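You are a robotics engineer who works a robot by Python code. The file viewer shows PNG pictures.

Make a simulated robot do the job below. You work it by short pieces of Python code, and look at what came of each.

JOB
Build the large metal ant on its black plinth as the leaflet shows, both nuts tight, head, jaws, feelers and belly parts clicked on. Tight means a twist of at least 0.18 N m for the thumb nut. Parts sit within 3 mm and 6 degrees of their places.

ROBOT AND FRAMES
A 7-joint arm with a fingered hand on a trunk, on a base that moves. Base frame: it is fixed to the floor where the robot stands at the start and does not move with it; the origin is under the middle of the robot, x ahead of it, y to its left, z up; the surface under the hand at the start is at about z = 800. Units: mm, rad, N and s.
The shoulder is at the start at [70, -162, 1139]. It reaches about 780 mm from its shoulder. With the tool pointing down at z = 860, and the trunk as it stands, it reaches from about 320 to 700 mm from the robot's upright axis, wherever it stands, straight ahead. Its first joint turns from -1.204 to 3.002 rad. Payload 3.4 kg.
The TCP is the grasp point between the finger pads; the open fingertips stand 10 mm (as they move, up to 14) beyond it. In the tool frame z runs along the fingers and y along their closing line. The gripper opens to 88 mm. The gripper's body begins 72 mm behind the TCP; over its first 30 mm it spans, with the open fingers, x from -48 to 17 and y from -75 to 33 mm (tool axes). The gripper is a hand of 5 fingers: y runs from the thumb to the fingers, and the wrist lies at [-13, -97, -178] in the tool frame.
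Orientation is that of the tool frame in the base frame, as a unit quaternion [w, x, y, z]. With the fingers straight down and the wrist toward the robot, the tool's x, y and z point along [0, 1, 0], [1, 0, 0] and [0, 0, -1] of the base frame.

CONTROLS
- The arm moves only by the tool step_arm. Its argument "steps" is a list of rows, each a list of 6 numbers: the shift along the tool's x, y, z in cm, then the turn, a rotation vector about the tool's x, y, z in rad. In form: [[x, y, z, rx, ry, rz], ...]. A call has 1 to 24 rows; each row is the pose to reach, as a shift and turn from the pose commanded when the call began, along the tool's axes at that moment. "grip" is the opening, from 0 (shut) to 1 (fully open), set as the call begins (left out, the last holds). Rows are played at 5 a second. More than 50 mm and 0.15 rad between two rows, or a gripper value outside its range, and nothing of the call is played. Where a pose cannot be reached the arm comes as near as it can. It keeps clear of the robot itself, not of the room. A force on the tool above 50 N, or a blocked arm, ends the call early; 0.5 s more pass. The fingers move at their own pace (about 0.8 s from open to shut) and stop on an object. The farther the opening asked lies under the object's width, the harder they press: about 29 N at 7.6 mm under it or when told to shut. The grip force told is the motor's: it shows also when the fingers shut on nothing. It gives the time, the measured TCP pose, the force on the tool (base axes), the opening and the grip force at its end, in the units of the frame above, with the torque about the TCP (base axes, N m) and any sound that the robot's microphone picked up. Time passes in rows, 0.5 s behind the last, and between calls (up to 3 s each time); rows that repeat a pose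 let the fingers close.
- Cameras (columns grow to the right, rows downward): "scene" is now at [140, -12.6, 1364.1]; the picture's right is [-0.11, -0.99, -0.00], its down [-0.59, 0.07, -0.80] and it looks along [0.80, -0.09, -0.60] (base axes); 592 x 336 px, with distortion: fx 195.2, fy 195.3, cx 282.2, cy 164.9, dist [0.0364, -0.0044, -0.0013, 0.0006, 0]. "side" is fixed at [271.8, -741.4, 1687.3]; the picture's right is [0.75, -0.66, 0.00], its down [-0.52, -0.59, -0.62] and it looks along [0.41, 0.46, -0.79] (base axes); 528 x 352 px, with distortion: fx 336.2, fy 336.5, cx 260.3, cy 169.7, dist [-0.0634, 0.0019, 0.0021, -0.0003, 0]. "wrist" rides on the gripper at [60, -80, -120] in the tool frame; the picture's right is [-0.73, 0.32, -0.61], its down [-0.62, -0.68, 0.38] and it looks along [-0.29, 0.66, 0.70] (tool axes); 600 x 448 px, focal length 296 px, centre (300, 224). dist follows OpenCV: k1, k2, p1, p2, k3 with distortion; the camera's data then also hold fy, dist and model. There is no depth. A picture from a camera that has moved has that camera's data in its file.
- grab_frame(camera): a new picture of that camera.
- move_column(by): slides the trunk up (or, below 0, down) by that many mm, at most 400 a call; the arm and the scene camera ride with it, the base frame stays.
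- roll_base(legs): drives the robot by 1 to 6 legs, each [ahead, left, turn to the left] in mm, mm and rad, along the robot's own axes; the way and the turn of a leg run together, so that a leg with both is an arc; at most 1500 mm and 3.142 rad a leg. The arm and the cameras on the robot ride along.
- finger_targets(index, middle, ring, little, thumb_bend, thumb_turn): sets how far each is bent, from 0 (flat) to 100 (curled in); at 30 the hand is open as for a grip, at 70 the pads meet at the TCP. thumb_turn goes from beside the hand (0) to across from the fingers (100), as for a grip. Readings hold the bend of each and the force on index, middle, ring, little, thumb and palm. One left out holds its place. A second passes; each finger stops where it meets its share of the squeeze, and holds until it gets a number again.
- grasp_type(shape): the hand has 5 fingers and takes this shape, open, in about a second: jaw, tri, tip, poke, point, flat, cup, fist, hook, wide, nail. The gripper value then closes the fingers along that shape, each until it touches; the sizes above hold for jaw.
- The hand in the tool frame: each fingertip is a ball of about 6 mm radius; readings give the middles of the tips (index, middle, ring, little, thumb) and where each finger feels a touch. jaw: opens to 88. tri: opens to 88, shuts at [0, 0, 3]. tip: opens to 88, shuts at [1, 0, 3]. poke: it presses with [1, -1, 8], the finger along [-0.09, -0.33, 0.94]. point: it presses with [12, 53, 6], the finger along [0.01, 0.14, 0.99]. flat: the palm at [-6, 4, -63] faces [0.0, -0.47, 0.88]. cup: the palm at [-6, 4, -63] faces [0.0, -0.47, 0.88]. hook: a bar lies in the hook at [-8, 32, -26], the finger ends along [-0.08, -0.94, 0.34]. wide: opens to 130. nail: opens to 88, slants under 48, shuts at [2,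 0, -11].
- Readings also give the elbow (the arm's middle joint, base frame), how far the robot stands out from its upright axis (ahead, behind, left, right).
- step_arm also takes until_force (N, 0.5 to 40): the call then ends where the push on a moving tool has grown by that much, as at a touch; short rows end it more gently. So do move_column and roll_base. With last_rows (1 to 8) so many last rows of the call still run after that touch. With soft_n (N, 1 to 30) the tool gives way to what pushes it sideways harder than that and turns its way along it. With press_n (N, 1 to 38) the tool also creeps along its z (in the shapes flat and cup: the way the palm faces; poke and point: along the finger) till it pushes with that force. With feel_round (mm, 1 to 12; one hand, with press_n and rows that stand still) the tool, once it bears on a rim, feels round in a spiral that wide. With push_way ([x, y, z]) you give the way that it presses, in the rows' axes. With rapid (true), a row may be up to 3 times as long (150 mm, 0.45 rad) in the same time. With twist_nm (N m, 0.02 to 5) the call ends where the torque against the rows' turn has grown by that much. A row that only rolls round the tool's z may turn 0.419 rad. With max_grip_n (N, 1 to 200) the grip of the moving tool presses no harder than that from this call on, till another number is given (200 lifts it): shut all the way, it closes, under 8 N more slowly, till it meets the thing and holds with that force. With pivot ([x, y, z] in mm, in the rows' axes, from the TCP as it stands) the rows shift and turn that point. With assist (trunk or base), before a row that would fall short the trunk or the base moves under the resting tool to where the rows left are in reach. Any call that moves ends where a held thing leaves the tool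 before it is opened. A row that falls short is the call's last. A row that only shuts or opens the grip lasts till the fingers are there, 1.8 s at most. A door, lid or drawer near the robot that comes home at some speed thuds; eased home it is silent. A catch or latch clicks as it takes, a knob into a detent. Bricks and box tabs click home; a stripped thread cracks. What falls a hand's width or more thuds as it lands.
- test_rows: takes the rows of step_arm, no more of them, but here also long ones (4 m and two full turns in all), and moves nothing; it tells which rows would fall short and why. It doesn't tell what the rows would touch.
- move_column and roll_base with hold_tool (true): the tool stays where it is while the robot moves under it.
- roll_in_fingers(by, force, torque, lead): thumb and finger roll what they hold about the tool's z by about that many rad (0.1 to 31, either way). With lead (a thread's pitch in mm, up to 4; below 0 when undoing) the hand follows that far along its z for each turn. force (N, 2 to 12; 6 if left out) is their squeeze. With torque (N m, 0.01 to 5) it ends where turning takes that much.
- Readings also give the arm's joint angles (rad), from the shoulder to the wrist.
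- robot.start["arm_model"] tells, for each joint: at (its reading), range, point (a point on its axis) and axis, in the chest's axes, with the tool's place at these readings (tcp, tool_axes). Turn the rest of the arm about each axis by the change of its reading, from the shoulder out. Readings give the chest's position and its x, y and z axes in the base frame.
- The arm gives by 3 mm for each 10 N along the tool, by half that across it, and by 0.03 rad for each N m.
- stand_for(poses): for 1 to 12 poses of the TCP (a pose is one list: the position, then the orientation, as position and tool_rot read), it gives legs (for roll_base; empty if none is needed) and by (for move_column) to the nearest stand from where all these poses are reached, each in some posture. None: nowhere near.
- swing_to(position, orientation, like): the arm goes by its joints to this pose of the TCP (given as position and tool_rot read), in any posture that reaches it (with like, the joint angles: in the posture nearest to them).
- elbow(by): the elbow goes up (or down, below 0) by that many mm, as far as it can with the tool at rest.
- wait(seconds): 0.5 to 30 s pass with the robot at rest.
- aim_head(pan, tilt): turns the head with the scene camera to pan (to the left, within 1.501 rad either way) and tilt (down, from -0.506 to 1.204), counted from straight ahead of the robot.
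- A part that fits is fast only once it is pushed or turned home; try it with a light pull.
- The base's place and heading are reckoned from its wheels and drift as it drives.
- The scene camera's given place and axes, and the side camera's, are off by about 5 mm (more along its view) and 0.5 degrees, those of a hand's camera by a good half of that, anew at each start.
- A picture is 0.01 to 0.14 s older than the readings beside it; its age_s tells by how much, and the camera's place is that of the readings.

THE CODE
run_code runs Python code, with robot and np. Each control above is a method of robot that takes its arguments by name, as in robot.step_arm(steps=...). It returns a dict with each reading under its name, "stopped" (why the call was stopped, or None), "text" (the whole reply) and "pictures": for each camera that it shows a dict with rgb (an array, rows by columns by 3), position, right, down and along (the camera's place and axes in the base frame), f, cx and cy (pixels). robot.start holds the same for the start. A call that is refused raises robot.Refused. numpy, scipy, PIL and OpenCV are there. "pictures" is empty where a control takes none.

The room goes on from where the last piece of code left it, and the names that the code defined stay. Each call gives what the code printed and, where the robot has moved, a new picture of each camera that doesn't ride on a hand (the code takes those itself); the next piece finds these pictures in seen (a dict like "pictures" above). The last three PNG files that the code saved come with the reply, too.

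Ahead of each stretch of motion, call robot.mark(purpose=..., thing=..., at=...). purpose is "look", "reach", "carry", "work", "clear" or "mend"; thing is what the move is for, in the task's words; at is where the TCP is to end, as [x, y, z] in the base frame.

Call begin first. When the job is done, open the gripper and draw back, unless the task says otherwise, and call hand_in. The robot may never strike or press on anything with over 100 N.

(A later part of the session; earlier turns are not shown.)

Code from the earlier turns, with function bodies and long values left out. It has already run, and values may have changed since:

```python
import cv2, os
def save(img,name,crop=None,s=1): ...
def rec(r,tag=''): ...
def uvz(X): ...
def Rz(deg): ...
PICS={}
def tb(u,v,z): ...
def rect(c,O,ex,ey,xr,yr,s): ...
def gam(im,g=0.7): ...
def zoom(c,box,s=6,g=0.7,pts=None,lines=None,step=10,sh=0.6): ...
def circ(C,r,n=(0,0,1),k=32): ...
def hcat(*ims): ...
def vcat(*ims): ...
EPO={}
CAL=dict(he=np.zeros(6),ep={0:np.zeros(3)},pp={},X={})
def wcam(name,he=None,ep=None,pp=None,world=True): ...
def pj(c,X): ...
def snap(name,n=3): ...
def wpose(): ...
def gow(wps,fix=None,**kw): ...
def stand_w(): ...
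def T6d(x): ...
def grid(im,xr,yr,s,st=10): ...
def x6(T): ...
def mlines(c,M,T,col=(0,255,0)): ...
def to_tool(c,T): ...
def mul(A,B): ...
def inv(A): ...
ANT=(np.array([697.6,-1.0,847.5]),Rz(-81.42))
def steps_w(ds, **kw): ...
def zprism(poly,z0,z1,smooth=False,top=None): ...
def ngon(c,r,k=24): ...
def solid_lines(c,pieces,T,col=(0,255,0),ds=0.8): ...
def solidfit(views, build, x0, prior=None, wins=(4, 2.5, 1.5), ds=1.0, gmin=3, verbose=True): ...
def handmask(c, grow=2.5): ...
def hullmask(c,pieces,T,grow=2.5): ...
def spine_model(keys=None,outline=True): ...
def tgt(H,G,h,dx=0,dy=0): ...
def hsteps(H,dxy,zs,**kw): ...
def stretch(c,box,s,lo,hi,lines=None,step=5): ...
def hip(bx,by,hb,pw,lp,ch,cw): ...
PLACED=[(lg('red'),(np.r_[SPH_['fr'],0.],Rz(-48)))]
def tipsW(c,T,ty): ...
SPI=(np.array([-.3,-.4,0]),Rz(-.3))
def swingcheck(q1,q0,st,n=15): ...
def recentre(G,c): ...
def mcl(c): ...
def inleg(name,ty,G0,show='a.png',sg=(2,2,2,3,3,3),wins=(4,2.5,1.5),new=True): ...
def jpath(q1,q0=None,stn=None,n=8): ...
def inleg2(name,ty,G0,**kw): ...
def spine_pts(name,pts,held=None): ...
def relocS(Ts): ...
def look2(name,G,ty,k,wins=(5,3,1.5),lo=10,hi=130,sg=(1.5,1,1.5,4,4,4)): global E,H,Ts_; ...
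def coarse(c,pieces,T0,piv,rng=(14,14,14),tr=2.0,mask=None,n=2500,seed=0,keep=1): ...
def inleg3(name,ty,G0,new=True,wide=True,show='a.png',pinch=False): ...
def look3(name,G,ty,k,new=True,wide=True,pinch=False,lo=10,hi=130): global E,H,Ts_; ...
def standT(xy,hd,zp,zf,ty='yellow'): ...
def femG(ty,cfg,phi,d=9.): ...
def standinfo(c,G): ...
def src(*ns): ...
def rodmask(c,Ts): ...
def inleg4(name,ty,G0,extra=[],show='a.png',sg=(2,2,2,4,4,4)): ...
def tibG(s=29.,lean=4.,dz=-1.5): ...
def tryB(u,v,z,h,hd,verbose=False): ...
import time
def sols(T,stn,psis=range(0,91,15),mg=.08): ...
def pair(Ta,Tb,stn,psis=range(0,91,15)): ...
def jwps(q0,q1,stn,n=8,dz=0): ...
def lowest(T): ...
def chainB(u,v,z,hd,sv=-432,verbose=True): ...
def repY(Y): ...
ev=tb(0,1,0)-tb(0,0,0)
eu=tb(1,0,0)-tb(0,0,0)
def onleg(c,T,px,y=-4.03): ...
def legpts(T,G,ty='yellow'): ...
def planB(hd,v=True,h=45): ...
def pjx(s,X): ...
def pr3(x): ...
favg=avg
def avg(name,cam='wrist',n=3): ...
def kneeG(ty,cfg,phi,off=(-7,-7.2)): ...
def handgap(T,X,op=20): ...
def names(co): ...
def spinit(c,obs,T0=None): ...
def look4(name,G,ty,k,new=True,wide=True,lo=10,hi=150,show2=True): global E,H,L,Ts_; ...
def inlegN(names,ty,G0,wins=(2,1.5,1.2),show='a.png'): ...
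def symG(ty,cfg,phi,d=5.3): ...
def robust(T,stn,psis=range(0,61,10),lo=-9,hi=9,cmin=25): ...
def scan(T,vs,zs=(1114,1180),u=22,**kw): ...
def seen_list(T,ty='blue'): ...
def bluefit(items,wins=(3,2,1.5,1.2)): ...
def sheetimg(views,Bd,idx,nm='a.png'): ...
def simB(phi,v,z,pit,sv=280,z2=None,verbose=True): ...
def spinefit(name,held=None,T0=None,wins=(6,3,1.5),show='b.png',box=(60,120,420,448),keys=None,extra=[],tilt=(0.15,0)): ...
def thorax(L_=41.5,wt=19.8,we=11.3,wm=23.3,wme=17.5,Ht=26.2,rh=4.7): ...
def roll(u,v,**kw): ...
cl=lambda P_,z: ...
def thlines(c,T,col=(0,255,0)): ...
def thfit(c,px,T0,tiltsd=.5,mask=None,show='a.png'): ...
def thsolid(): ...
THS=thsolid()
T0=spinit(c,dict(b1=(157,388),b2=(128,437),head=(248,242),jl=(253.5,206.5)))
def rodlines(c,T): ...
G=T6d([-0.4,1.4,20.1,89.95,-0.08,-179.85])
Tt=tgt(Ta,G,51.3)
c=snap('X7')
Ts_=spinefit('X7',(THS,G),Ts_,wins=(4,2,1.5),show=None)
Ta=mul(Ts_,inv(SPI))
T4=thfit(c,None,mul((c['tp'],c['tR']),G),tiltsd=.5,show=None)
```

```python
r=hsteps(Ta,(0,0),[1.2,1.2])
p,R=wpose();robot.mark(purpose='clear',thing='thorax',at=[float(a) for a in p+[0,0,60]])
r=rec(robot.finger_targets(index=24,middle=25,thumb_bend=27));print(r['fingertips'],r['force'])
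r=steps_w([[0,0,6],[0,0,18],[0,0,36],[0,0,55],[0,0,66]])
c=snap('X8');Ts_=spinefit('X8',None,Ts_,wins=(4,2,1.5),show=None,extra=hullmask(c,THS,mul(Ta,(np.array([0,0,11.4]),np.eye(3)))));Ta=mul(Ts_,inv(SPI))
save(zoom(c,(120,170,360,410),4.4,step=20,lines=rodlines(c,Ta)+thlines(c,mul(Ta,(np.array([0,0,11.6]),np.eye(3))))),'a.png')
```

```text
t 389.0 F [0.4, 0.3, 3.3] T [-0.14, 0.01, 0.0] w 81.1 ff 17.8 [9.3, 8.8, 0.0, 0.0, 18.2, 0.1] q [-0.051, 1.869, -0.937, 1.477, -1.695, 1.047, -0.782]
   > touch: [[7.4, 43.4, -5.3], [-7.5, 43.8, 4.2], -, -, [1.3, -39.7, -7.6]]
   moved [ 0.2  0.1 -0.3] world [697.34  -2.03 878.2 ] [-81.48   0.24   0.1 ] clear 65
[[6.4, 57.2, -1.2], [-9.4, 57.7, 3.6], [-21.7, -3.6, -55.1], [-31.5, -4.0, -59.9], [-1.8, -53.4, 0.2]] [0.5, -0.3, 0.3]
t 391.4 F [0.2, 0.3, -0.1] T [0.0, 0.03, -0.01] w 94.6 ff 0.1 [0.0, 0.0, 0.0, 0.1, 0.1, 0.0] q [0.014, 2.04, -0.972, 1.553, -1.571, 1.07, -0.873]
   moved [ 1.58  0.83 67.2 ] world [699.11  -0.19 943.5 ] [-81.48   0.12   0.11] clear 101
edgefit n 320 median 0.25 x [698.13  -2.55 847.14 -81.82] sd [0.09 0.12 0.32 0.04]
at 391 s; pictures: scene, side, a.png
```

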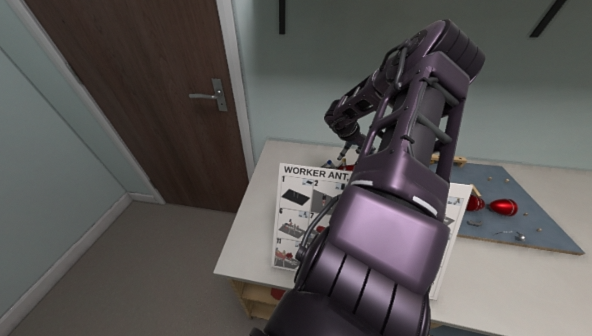

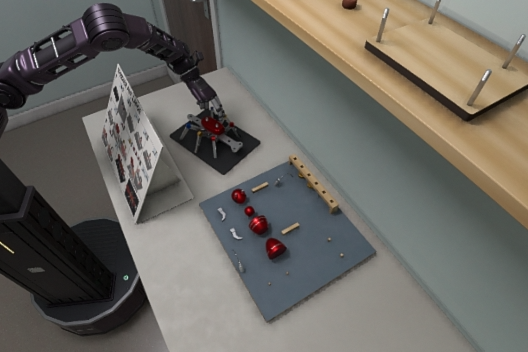

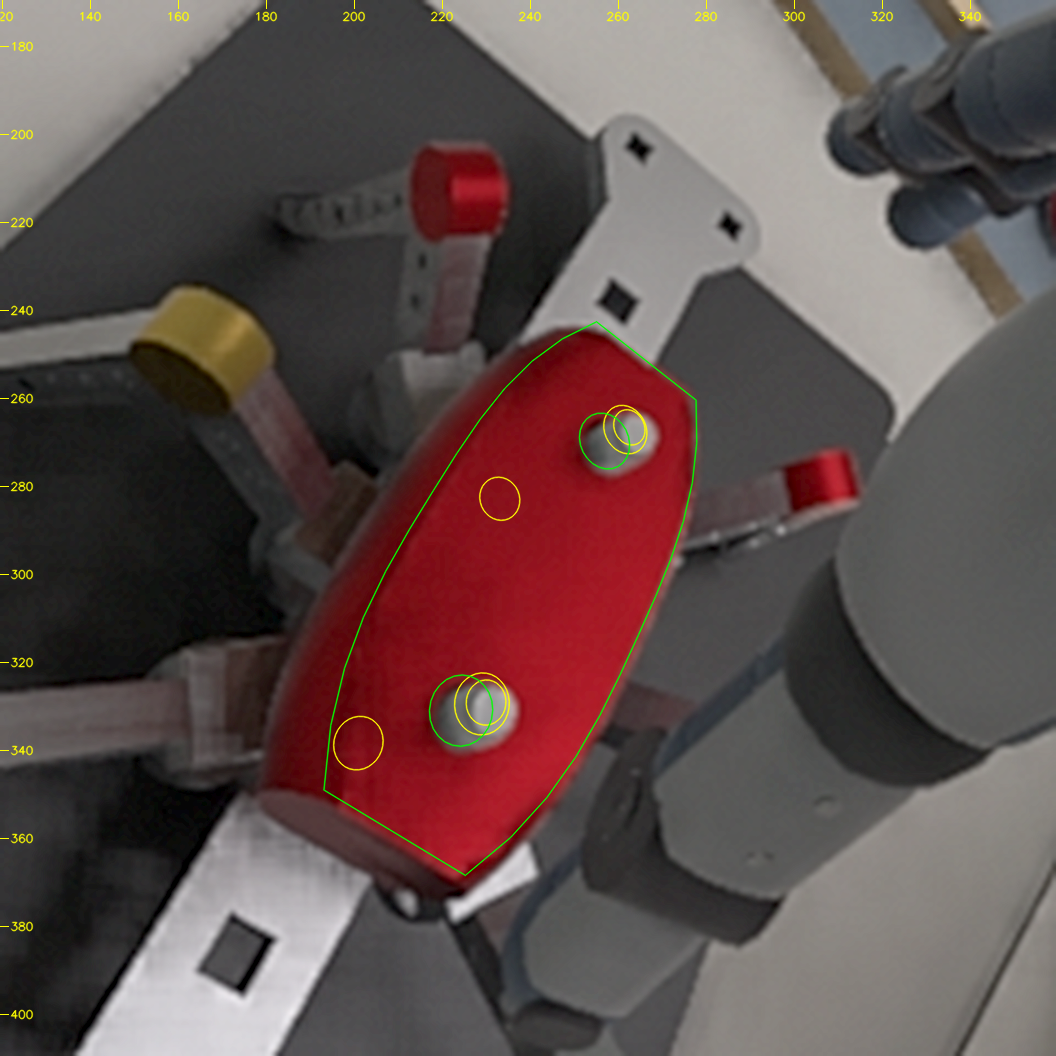

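```python
PLACED.append((THS,(np.array([0,0,11.4]),np.eye(3))))
N1=CAL['X']['nut1'];N2=CAL['X']['nut2'];out=[]
for n in PICS:
    if n not in EPO: continue
    try: c=wcam(n)
    except Exception: continue
    Xc=(N1-c['position'])@c['M']
    if Xc[2]<40: continue
    uv=pj(c,N1)
    if uv.min()<15 or uv[0]>585 or uv[1]>433: continue
    if any(cv2.pointPolygonTest(np.array(m,np.float32),(float(uv[0]),float(uv[1])),False)>0 for m in handmask(c)): continue
    d=c['position']-N1;out.append((int(Xc[2]),n,np.degrees(np.arctan2(d[2],np.hypot(*d[:2]))).round(),(uvz(c['position'])-uvz(N1)).round().tolist(),uv.round().tolist()))
for a in sorted(out)[:40]: print(a)
```

```text
(165, 'R17', np.float64(32.0), [-164.0, -47.0, 108.0], [227.0, 417.0])
(167, 'R18', np.float64(32.0), [-168.0, -46.0, 108.0], [229.0, 421.0])
(168, 'G3', np.float64(35.0), [-158.0, -59.0, 117.0], [198.0, 47.0])
(168, 'G3b', np.float64(35.0), [-157.0, -58.0, 117.0], [197.0, 49.0])
(182, 'G3c', np.float64(38.0), [-160.0, -59.0, 135.0], [189.0, 69.0])
(193, 'R16', np.float64(39.0), [-182.0, -49.0, 152.0], [184.0, 412.0])
(199, 'T8', np.float64(43.0), [-160.0, -59.0, 161.0], [173.0, 95.0])
(225, 'R5', np.float64(54.0), [-185.0, 27.0, 257.0], [22.0, 126.0])
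(266, 'T5', np.float64(32.0), [-267.0, 1.0, 165.0], [424.0, 358.0])
(271, 'B4', np.float64(32.0), [-250.0, -14.0, 154.0], [284.0, 102.0])
(274, 'B3', np.float64(31.0), [-254.0, -13.0, 153.0], [288.0, 101.0])
(299, 'G5i', np.float64(39.0), [-257.0, -59.0, 213.0], [213.0, 94.0])
(304, 'B2', np.float64(38.0), [-253.0, -8.0, 197.0], [260.0, 133.0])
(305, 'G1b', np.float64(39.0), [-266.0, -4.0, 216.0], [374.0, 356.0])
(343, 'Y1', np.float64(42.0), [-218.0, -135.0, 231.0], [286.0, 245.0])
(350, 'T4', np.float64(40.0), [-260.0, 96.0, 233.0], [269.0, 153.0])
(353, 'T3', np.float64(40.0), [-259.0, 102.0, 233.0], [276.0, 160.0])
(367, 'T7', np.float64(35.0), [-257.0, -171.0, 218.0], [305.0, 154.0])
(375, 'R6', np.float64(40.0), [-190.0, 239.0, 257.0], [246.0, 131.0])
(381, 'Y6', np.float64(34.0), [-217.0, -237.0, 213.0], [265.0, 246.0])
(385, 'Y44', np.float64(28.0), [-158.0, 385.0, 220.0], [231.0, 28.0])
(396, 'X7', np.float64(22.0), [-143.0, 398.0, 171.0], [321.0, 57.0])
(426, 'P10', np.float64(26.0), [-254.0, 363.0, 213.0], [423.0, 341.0])
(426, 'X6', np.float64(27.0), [-143.0, 399.0, 213.0], [302.0, 79.0])
(426, 'Y38', np.float64(30.0), [-190.0, 375.0, 238.0], [218.0, 89.0])
(443, 'X8', np.float64(29.0), [-141.0, 400.0, 236.0], [294.0, 91.0])
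(447, 'X5', np.float64(30.0), [-147.0, 397.0, 247.0], [286.0, 94.0])
(509, 'G5d', np.float64(10.0), [-366.0, -491.0, 103.0], [448.0, 79.0])
(511, 'G5b', np.float64(9.0), [-366.0, -494.0, 101.0], [446.0, 79.0])
(511, 'G5c', np.float64(9.0), [-366.0, -492.0, 102.0], [447.0, 81.0])
(512, 'G5e', np.float64(10.0), [-367.0, -491.0, 111.0], [446.0, 81.0])
(514, 'Y33', np.float64(4.0), [-391.0, -389.0, 42.0], [241.0, 326.0])
(519, 'G4b', np.float64(9.0), [-360.0, -518.0, 105.0], [482.0, 115.0])
(520, 'G5', np.float64(10.0), [-367.0, -492.0, 113.0], [440.0, 86.0])
(521, 'Y32', np.float64(7.0), [-392.0, -387.0, 71.0], [239.0, 313.0])
(525, 'G5f', np.float64(12.0), [-367.0, -493.0, 128.0], [437.0, 88.0])
(526, 'G5g', np.float64(12.0), [-367.0, -493.0, 128.0], [437.0, 88.0])
(529, 'G4c', np.float64(9.0), [-361.0, -522.0, 103.0], [475.0, 119.0])
(536, 'G4d', np.float64(10.0), [-361.0, -520.0, 115.0], [469.0, 124.0])
(538, 'Y34', np.float64(5.0), [-418.0, -400.0, 49.0], [235.0, 325.0])
at 391 s; pictures: none, as the robot has not moved
```

```python
def crop(n,X,hf,size=560,lines=None,g=0.6):
    c=wcam(n);uv=pj(c,X);b=np.array([uv[0]-hf,uv[1]-hf*.7,uv[0]+hf,uv[1]+hf*.7]);return zoom(c,b,size/2/hf,g=g,step=10,lines=lines(c) if lines else None)
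Nm=(N1+N2)/2
save(vcat(hcat(crop('G3',Nm,75),crop('R17',Nm,70)),hcat(crop('Y33',Nm,35),crop('Y32',Nm,35)),hcat(crop('B3',Nm,45),crop('X7',Nm,35))),'a.png')
```

```text
at 391 s; pictures: a.png
```

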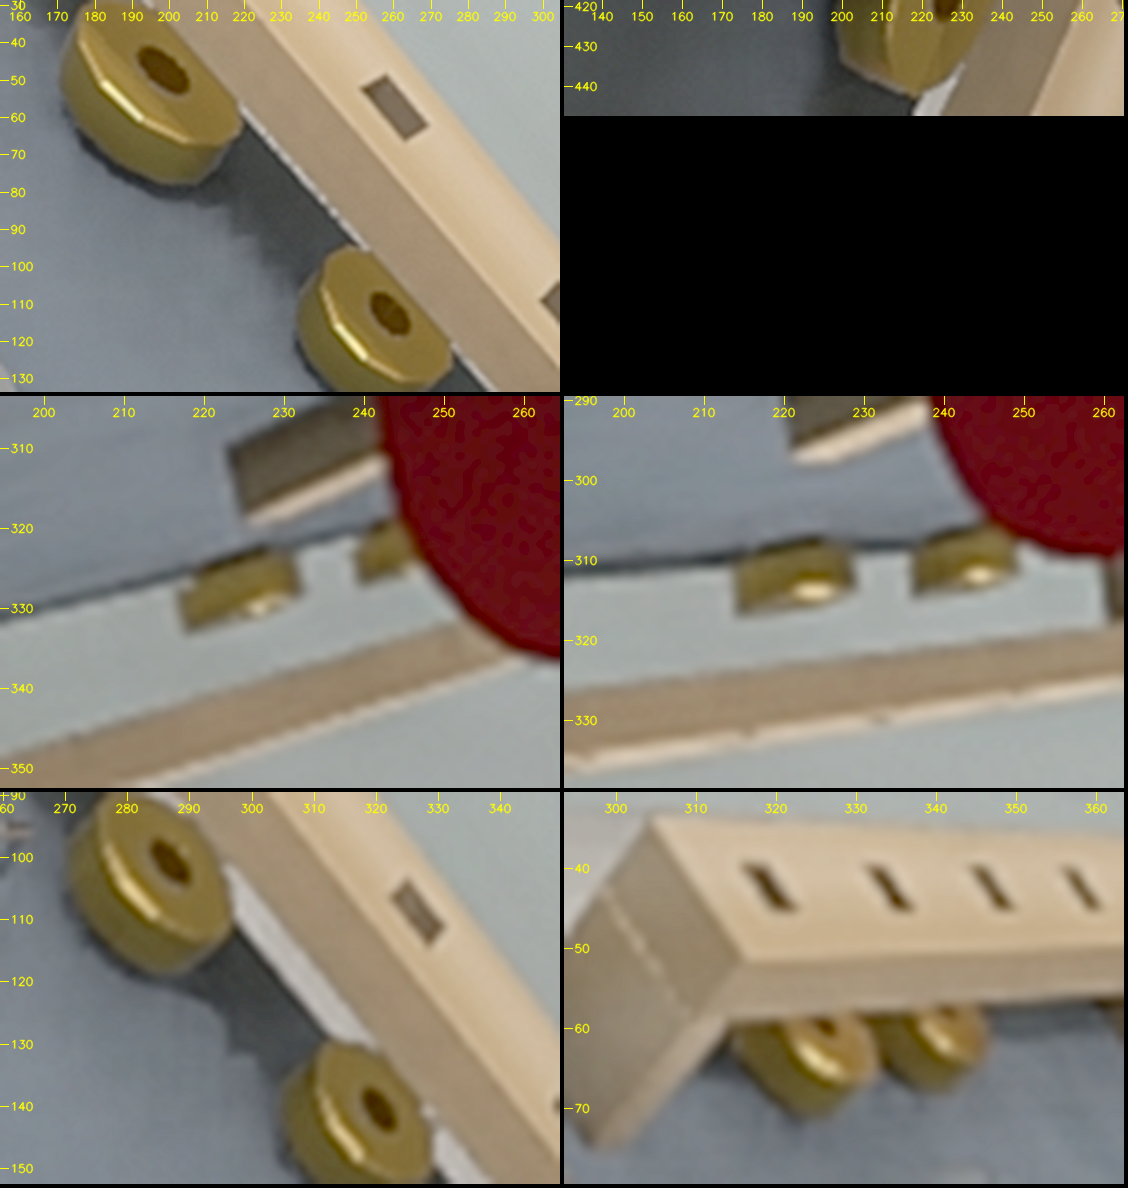

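```python
def crop2(n,X,hf,size=400,lo=10,hi=170):
    c=wcam(n);uv=pj(c,X);return cv2.resize(stretch(c,(uv[0]-hf,uv[1]-hf,uv[0]+hf,uv[1]+hf),size/2/hf,lo,hi,step=10),(size,size))
save(vcat(hcat(crop2('G3',N1,32),crop2('G3',N2,28),crop2('T8',N1,28)),hcat(crop2('T8',N2,24),crop2('R5',N1,20),crop2('R17',N1,30)),hcat(crop2('Y1',N1,18),crop2('G5d',Nm,25),crop2('G4b',Nm,25))),'a.png')
```

```text
at 391 s; pictures: a.png
```

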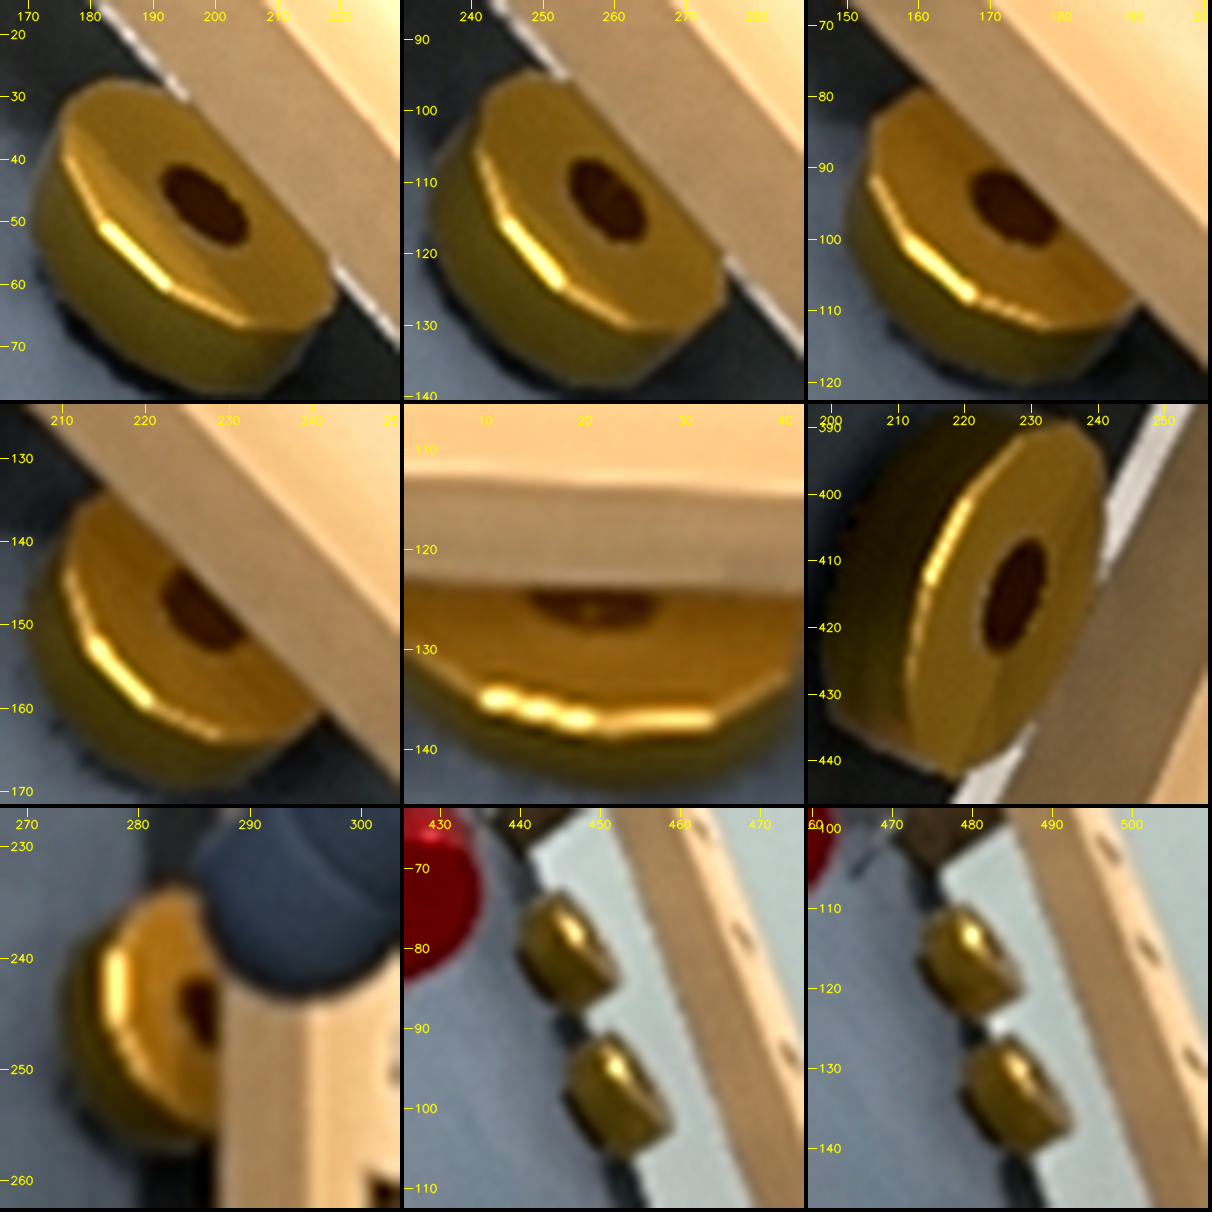

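```python
O=tb(0,0,0);ims=[]
for n,z in (('B2',820),('Y1',820),('R5',820),('X8',820),('Y44',820),('T8',820)):
    c=wcam(n);im=rect(c,np.array([0,0,z*1.0]),-ev,-eu,(95,260),(-890,-740),3.2);ims.append(grid(np.ascontiguousarray(gam(im,.65)),(95,260),(-890,-740),3.2,20))
save(vcat(hcat(*ims[:2]),hcat(*ims[2:4]),hcat(*ims[4:])),'a.png')
```

```text
at 391 s; pictures: a.png
```

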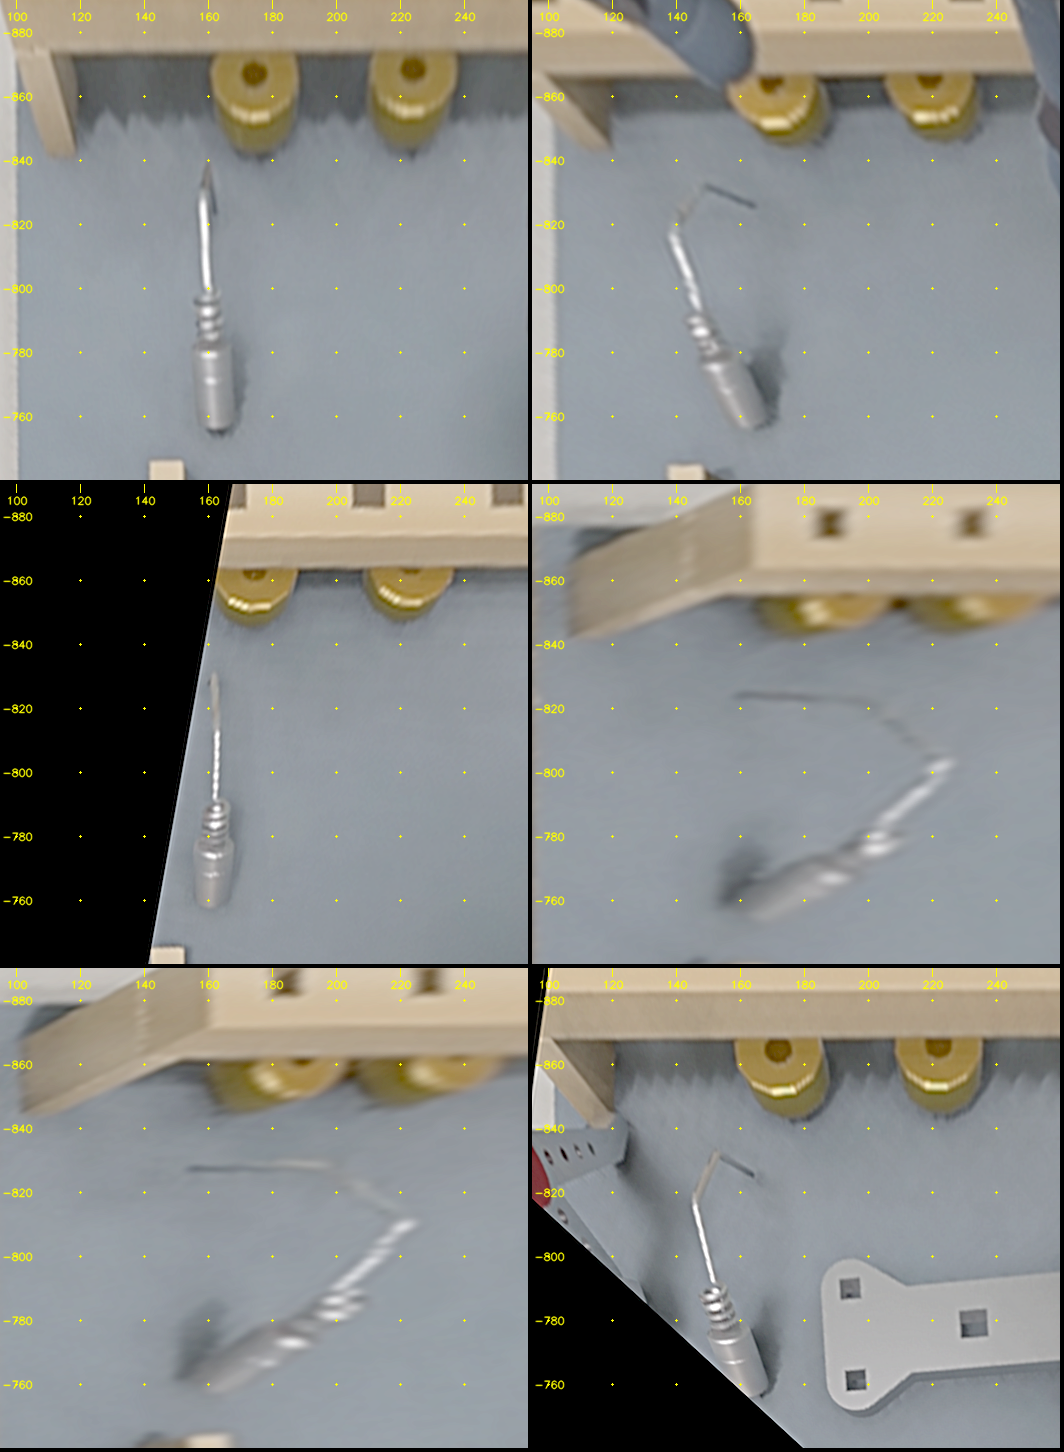

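```python
TT=(np.zeros(3),Rz(-10.7))
def rackm(x):
    u0,u1,z0,z1,sl=x[:5];va,vb=-103,-342;s=sl*120/57.3
    bar_=zprism([(u0-s,va),(u1-s,va),(u1+s,vb),(u0+s,vb)][::-1],z0,z1)
    return [bar_]+[zprism(ngon(x[5+2*i:7+2*i],x[9],24),814.3,x[10],True) for i in range(2)]
vn=['G3','G3c','T8','R16','R17','B2','B3','Y1','R5','T5','G5i','X7','Y44']
views=[(wcam(n),handmask(wcam(n))) for n in vn];nv=len(views)
x0=np.r_[847,870,843,853.5,0.45,856.8,-174.3,858.9,-222.3,12.3,827.7,np.zeros(3*nv)]
def bld(x): P_=rackm(x);return [(P_,(d_,TT[1])) for d_ in x[11:].reshape(-1,3)]
sg=np.r_[2,2,2,1,.5,2,2,2,2,1,1.5,np.tile([1.2,1.2,.7],nv)]
t0=time.time();x=solidfit(views,bld,x0,lambda x:(x-x0)/sg,wins=(4,2.5,1.5),ds=2.5,gmin=2,verbose=False);print(x[:11],x[11:].reshape(-1,3).round(1).tolist(),time.time()-t0);RK=x[:11]
Bd=bld(x);ims=[]
for i in (0,2,4,5,7,11):
    c_=views[i][0];uv=pj(c_,Nm+[0,0,10]);hf=60*296/((Nm-c_['position'])@c_['M'])[2]*.8
    ims.append(cv2.resize(zoom(c_,(uv[0]-hf,uv[1]-hf,uv[0]+hf,uv[1]+hf),200/hf,step=500,lines=solid_lines(c_,*Bd[i])),(400,400)))
save(vcat(hcat(*ims[:3]),hcat(*ims[3:])),'a.png')
```

```text
[ 846.73  871.02  841.09  852.58    0.37  858.44 -173.57  860.08 -221.8    13.16  825.7 ] [[0.5, -0.3, 0.2], [-2.0, 0.6, -0.8], [0.1, -0.6, 0.2], [1.1, 1.2, 0.8], [0.4, 0.7, 0.2], [-0.1, -1.0, 0.1], [-0.1, 0.1, -0.1], [0.4, -0.4, 0.4], [2.2, -0.8, 0.1], [0.4, -0.9, 0.3], [0.2, 0.1, 0.4], [-2.7, 0.5, -0.8], [0.2, -1.9, 1.2]] 11.93806767463684
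at 391 s; pictures: a.png
```

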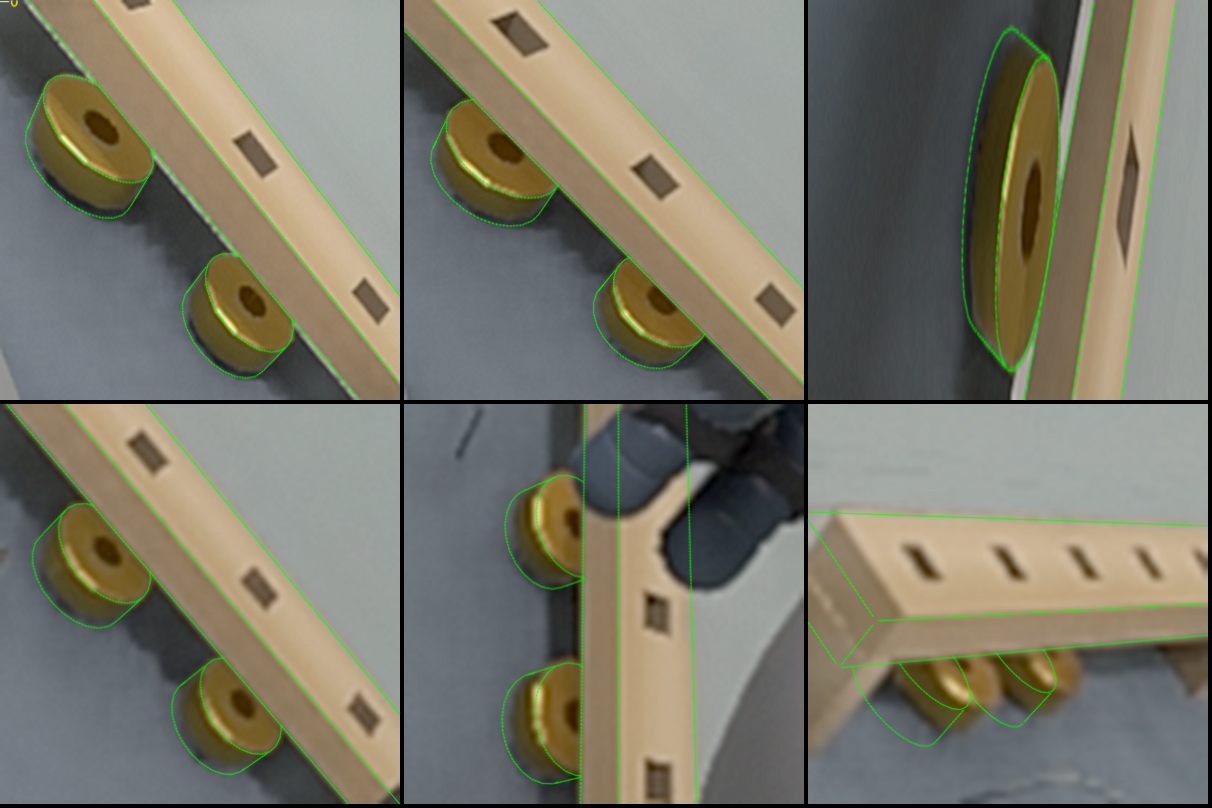

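```python
for n in ['gow','steps_w','hsteps','wpose','ori','unori','roll','column','swingw','jwps','Plan','rec','grip','shape','snap','wcam','hand_cam','simcam','camin','pj','onz','zoom','crop','crop2','save','hcat','favg','pjx','tb','uvz','wstand','stand_w','sols','scan','lowest','handgap']:
    try:
        src(n)
    except Exception as e:
        print(n,'ERR',e)
```

```text
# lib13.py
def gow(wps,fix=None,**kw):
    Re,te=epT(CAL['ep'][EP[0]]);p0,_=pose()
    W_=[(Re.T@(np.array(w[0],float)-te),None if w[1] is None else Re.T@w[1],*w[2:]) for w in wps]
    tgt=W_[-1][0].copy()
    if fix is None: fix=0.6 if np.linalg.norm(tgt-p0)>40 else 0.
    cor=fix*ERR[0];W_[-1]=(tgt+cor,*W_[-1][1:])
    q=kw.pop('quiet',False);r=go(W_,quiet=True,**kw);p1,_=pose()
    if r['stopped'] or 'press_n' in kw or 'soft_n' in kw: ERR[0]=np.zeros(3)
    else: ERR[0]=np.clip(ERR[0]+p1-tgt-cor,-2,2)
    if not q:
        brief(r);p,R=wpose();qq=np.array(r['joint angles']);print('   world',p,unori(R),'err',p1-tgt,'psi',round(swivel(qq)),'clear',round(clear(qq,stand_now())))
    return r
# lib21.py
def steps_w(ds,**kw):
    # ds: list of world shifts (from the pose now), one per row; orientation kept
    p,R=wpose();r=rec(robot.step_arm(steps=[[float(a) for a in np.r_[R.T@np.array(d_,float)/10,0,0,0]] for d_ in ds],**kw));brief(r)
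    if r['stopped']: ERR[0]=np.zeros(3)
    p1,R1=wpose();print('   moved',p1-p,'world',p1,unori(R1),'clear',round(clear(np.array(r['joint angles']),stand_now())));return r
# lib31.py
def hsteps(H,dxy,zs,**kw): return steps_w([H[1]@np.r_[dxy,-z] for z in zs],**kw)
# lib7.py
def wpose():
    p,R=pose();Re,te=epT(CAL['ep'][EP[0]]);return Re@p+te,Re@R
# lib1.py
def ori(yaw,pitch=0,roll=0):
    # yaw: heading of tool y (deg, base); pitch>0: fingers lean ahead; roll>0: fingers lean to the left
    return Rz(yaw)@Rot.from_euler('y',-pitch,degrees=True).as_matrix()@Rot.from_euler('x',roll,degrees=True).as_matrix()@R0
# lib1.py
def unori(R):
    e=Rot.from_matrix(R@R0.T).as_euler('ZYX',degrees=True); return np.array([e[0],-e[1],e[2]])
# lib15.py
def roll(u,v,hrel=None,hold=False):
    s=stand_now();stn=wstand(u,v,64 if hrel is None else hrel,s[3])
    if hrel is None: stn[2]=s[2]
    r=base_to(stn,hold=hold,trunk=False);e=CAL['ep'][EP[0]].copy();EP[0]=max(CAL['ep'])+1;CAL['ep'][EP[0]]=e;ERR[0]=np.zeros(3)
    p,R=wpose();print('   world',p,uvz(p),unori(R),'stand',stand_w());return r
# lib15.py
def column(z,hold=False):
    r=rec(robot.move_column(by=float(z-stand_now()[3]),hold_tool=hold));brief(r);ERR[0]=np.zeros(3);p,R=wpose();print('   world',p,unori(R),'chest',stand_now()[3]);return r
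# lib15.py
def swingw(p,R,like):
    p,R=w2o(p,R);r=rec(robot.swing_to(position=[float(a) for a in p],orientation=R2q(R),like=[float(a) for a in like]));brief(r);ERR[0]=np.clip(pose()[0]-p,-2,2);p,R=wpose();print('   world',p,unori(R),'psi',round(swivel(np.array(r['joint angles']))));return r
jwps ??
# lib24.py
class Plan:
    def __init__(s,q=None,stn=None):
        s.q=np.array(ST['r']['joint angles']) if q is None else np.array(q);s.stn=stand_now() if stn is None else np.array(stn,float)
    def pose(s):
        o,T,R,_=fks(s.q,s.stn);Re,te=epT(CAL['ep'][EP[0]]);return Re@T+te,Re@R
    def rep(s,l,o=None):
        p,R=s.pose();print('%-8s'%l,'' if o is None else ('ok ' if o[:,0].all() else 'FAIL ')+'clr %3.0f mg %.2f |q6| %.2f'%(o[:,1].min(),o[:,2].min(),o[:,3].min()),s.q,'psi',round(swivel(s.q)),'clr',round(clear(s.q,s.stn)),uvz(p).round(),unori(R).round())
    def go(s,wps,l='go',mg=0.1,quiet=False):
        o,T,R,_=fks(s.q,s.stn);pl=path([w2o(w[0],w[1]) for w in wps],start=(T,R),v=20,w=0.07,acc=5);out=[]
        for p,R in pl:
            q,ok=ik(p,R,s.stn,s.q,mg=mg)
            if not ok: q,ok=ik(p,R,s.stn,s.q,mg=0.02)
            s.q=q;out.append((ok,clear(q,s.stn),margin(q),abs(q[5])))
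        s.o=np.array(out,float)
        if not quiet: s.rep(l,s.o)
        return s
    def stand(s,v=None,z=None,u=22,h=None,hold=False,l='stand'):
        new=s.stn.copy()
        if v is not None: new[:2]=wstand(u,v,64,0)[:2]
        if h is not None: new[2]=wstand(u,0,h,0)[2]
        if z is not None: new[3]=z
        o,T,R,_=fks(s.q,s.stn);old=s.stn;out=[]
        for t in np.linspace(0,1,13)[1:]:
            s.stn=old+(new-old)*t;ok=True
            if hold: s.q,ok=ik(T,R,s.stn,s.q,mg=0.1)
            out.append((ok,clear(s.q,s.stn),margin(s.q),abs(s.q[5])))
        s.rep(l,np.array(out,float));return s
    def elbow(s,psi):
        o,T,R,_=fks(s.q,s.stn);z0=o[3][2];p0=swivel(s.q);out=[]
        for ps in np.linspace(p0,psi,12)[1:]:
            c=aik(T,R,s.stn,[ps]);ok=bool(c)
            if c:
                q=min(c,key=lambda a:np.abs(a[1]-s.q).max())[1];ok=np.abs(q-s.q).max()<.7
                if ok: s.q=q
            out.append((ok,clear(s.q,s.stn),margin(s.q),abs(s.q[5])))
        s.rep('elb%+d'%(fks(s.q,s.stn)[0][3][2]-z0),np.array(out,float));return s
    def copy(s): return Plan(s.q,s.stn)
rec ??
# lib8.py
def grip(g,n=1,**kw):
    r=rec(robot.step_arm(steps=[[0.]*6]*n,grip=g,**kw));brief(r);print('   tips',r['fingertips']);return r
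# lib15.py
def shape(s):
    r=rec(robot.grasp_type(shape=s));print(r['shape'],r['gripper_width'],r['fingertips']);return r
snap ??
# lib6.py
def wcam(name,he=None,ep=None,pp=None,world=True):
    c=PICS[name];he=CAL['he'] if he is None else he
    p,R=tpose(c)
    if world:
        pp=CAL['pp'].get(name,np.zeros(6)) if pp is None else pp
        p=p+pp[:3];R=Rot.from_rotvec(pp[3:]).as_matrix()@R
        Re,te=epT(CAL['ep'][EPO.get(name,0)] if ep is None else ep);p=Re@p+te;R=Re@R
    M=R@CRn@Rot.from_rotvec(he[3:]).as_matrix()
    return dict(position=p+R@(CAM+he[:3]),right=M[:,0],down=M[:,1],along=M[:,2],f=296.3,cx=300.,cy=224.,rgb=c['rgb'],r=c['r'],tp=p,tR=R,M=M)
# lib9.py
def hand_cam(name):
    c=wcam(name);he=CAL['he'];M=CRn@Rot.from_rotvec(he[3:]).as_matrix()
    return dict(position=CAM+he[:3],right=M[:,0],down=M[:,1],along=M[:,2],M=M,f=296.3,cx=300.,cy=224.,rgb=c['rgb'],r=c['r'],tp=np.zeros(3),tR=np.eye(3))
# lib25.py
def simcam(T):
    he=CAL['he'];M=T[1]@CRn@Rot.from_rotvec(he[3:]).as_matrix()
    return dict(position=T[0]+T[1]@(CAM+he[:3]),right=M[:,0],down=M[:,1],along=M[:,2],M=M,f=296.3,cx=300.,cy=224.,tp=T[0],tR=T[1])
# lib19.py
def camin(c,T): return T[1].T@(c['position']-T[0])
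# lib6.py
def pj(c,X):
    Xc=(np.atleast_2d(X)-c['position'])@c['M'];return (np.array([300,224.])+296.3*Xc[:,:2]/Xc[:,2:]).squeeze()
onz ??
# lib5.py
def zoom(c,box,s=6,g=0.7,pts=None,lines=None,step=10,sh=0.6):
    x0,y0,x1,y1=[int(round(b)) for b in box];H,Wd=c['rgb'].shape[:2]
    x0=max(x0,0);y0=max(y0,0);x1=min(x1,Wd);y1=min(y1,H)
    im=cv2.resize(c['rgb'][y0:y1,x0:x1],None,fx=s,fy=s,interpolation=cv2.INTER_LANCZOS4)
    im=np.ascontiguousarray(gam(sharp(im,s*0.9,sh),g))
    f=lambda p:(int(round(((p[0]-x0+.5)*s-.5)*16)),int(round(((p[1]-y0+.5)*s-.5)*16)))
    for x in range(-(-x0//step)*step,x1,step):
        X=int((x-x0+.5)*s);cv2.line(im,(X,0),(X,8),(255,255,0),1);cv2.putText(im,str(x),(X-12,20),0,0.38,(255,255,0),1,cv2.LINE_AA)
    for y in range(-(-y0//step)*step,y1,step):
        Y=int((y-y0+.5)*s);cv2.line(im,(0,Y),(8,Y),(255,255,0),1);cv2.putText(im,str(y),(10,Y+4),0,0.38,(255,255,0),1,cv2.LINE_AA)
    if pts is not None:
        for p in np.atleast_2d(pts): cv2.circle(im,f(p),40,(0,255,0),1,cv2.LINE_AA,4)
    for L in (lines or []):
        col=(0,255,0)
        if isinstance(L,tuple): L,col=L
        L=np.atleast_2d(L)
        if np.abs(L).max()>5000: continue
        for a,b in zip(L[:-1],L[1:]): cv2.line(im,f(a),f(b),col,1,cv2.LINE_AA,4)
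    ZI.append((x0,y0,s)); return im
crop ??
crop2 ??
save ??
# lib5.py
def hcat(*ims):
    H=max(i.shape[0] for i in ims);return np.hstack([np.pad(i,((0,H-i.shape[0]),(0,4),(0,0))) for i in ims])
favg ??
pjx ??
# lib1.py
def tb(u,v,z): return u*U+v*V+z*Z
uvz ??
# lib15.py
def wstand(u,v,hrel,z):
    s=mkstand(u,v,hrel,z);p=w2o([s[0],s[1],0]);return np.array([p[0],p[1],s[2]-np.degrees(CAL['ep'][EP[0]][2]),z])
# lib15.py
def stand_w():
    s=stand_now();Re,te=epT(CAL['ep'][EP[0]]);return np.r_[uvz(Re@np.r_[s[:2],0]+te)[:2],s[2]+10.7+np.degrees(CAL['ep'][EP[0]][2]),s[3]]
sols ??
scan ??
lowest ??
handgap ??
at 391 s; pictures: none, as the robot has not moved
```

```python
import subprocess,glob,inspect
print(subprocess.run("cd /workdir/runs/start0; ls; wc -l lib*.py | tail -1",shell=True,capture_output=True,text=True).stdout[:3000])
def src2(n):
    out=subprocess.run(f"cd /workdir/runs/start0; grep -n -A14 -E '^(def {n}\\(|{n} ?=)' lib*.py | head -40",shell=True,capture_output=True,text=True).stdout
    print(out if out else n+' none')
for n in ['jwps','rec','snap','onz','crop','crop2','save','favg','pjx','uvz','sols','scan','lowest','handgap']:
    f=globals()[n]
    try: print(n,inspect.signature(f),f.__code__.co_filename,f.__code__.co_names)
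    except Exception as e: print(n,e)
```

```text
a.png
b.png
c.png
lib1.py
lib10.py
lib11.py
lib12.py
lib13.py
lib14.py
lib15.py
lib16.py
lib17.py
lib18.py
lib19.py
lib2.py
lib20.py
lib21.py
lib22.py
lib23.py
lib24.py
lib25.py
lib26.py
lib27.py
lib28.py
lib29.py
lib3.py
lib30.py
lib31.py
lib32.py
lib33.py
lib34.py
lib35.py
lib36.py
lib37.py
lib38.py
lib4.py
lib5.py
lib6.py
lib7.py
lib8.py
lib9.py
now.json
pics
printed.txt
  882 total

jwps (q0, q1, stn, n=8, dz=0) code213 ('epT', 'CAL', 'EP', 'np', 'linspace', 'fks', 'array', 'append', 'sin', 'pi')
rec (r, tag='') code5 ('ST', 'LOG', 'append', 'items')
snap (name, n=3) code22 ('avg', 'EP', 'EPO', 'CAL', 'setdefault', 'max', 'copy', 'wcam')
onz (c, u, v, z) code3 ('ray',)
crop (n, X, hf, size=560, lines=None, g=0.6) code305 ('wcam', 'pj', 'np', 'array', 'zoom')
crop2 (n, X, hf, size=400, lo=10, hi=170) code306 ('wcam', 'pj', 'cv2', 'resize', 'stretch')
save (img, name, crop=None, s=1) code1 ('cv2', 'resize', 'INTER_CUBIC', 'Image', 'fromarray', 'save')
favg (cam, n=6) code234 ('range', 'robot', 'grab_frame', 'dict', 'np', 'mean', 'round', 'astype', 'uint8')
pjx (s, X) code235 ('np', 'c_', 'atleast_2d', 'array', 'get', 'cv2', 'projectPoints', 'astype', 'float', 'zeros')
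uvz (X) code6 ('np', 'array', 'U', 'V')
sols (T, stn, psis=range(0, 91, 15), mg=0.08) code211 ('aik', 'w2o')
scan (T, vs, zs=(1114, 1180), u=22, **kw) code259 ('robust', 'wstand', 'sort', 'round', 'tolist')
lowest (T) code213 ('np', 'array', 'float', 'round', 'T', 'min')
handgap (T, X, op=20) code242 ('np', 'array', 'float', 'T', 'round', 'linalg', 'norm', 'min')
at 391 s; pictures: none, as the robot has not moved
```

```python
a=favg('side',4);b=favg('scene',4)
save(cv2.resize(a['rgb'],None,fx=2.4,fy=2.4,interpolation=cv2.INTER_CUBIC),'a.png');save(cv2.resize(b['rgb'],None,fx=2.2,fy=2.2,interpolation=cv2.INTER_CUBIC),'b.png')
c=PICS['L1'];save(cv2.resize(c['rgb'],None,fx=2.2,fy=2.2,interpolation=cv2.INTER_CUBIC),'c.png')
```

```text
at 391 s; pictures: a.png, b.png, c.png
```

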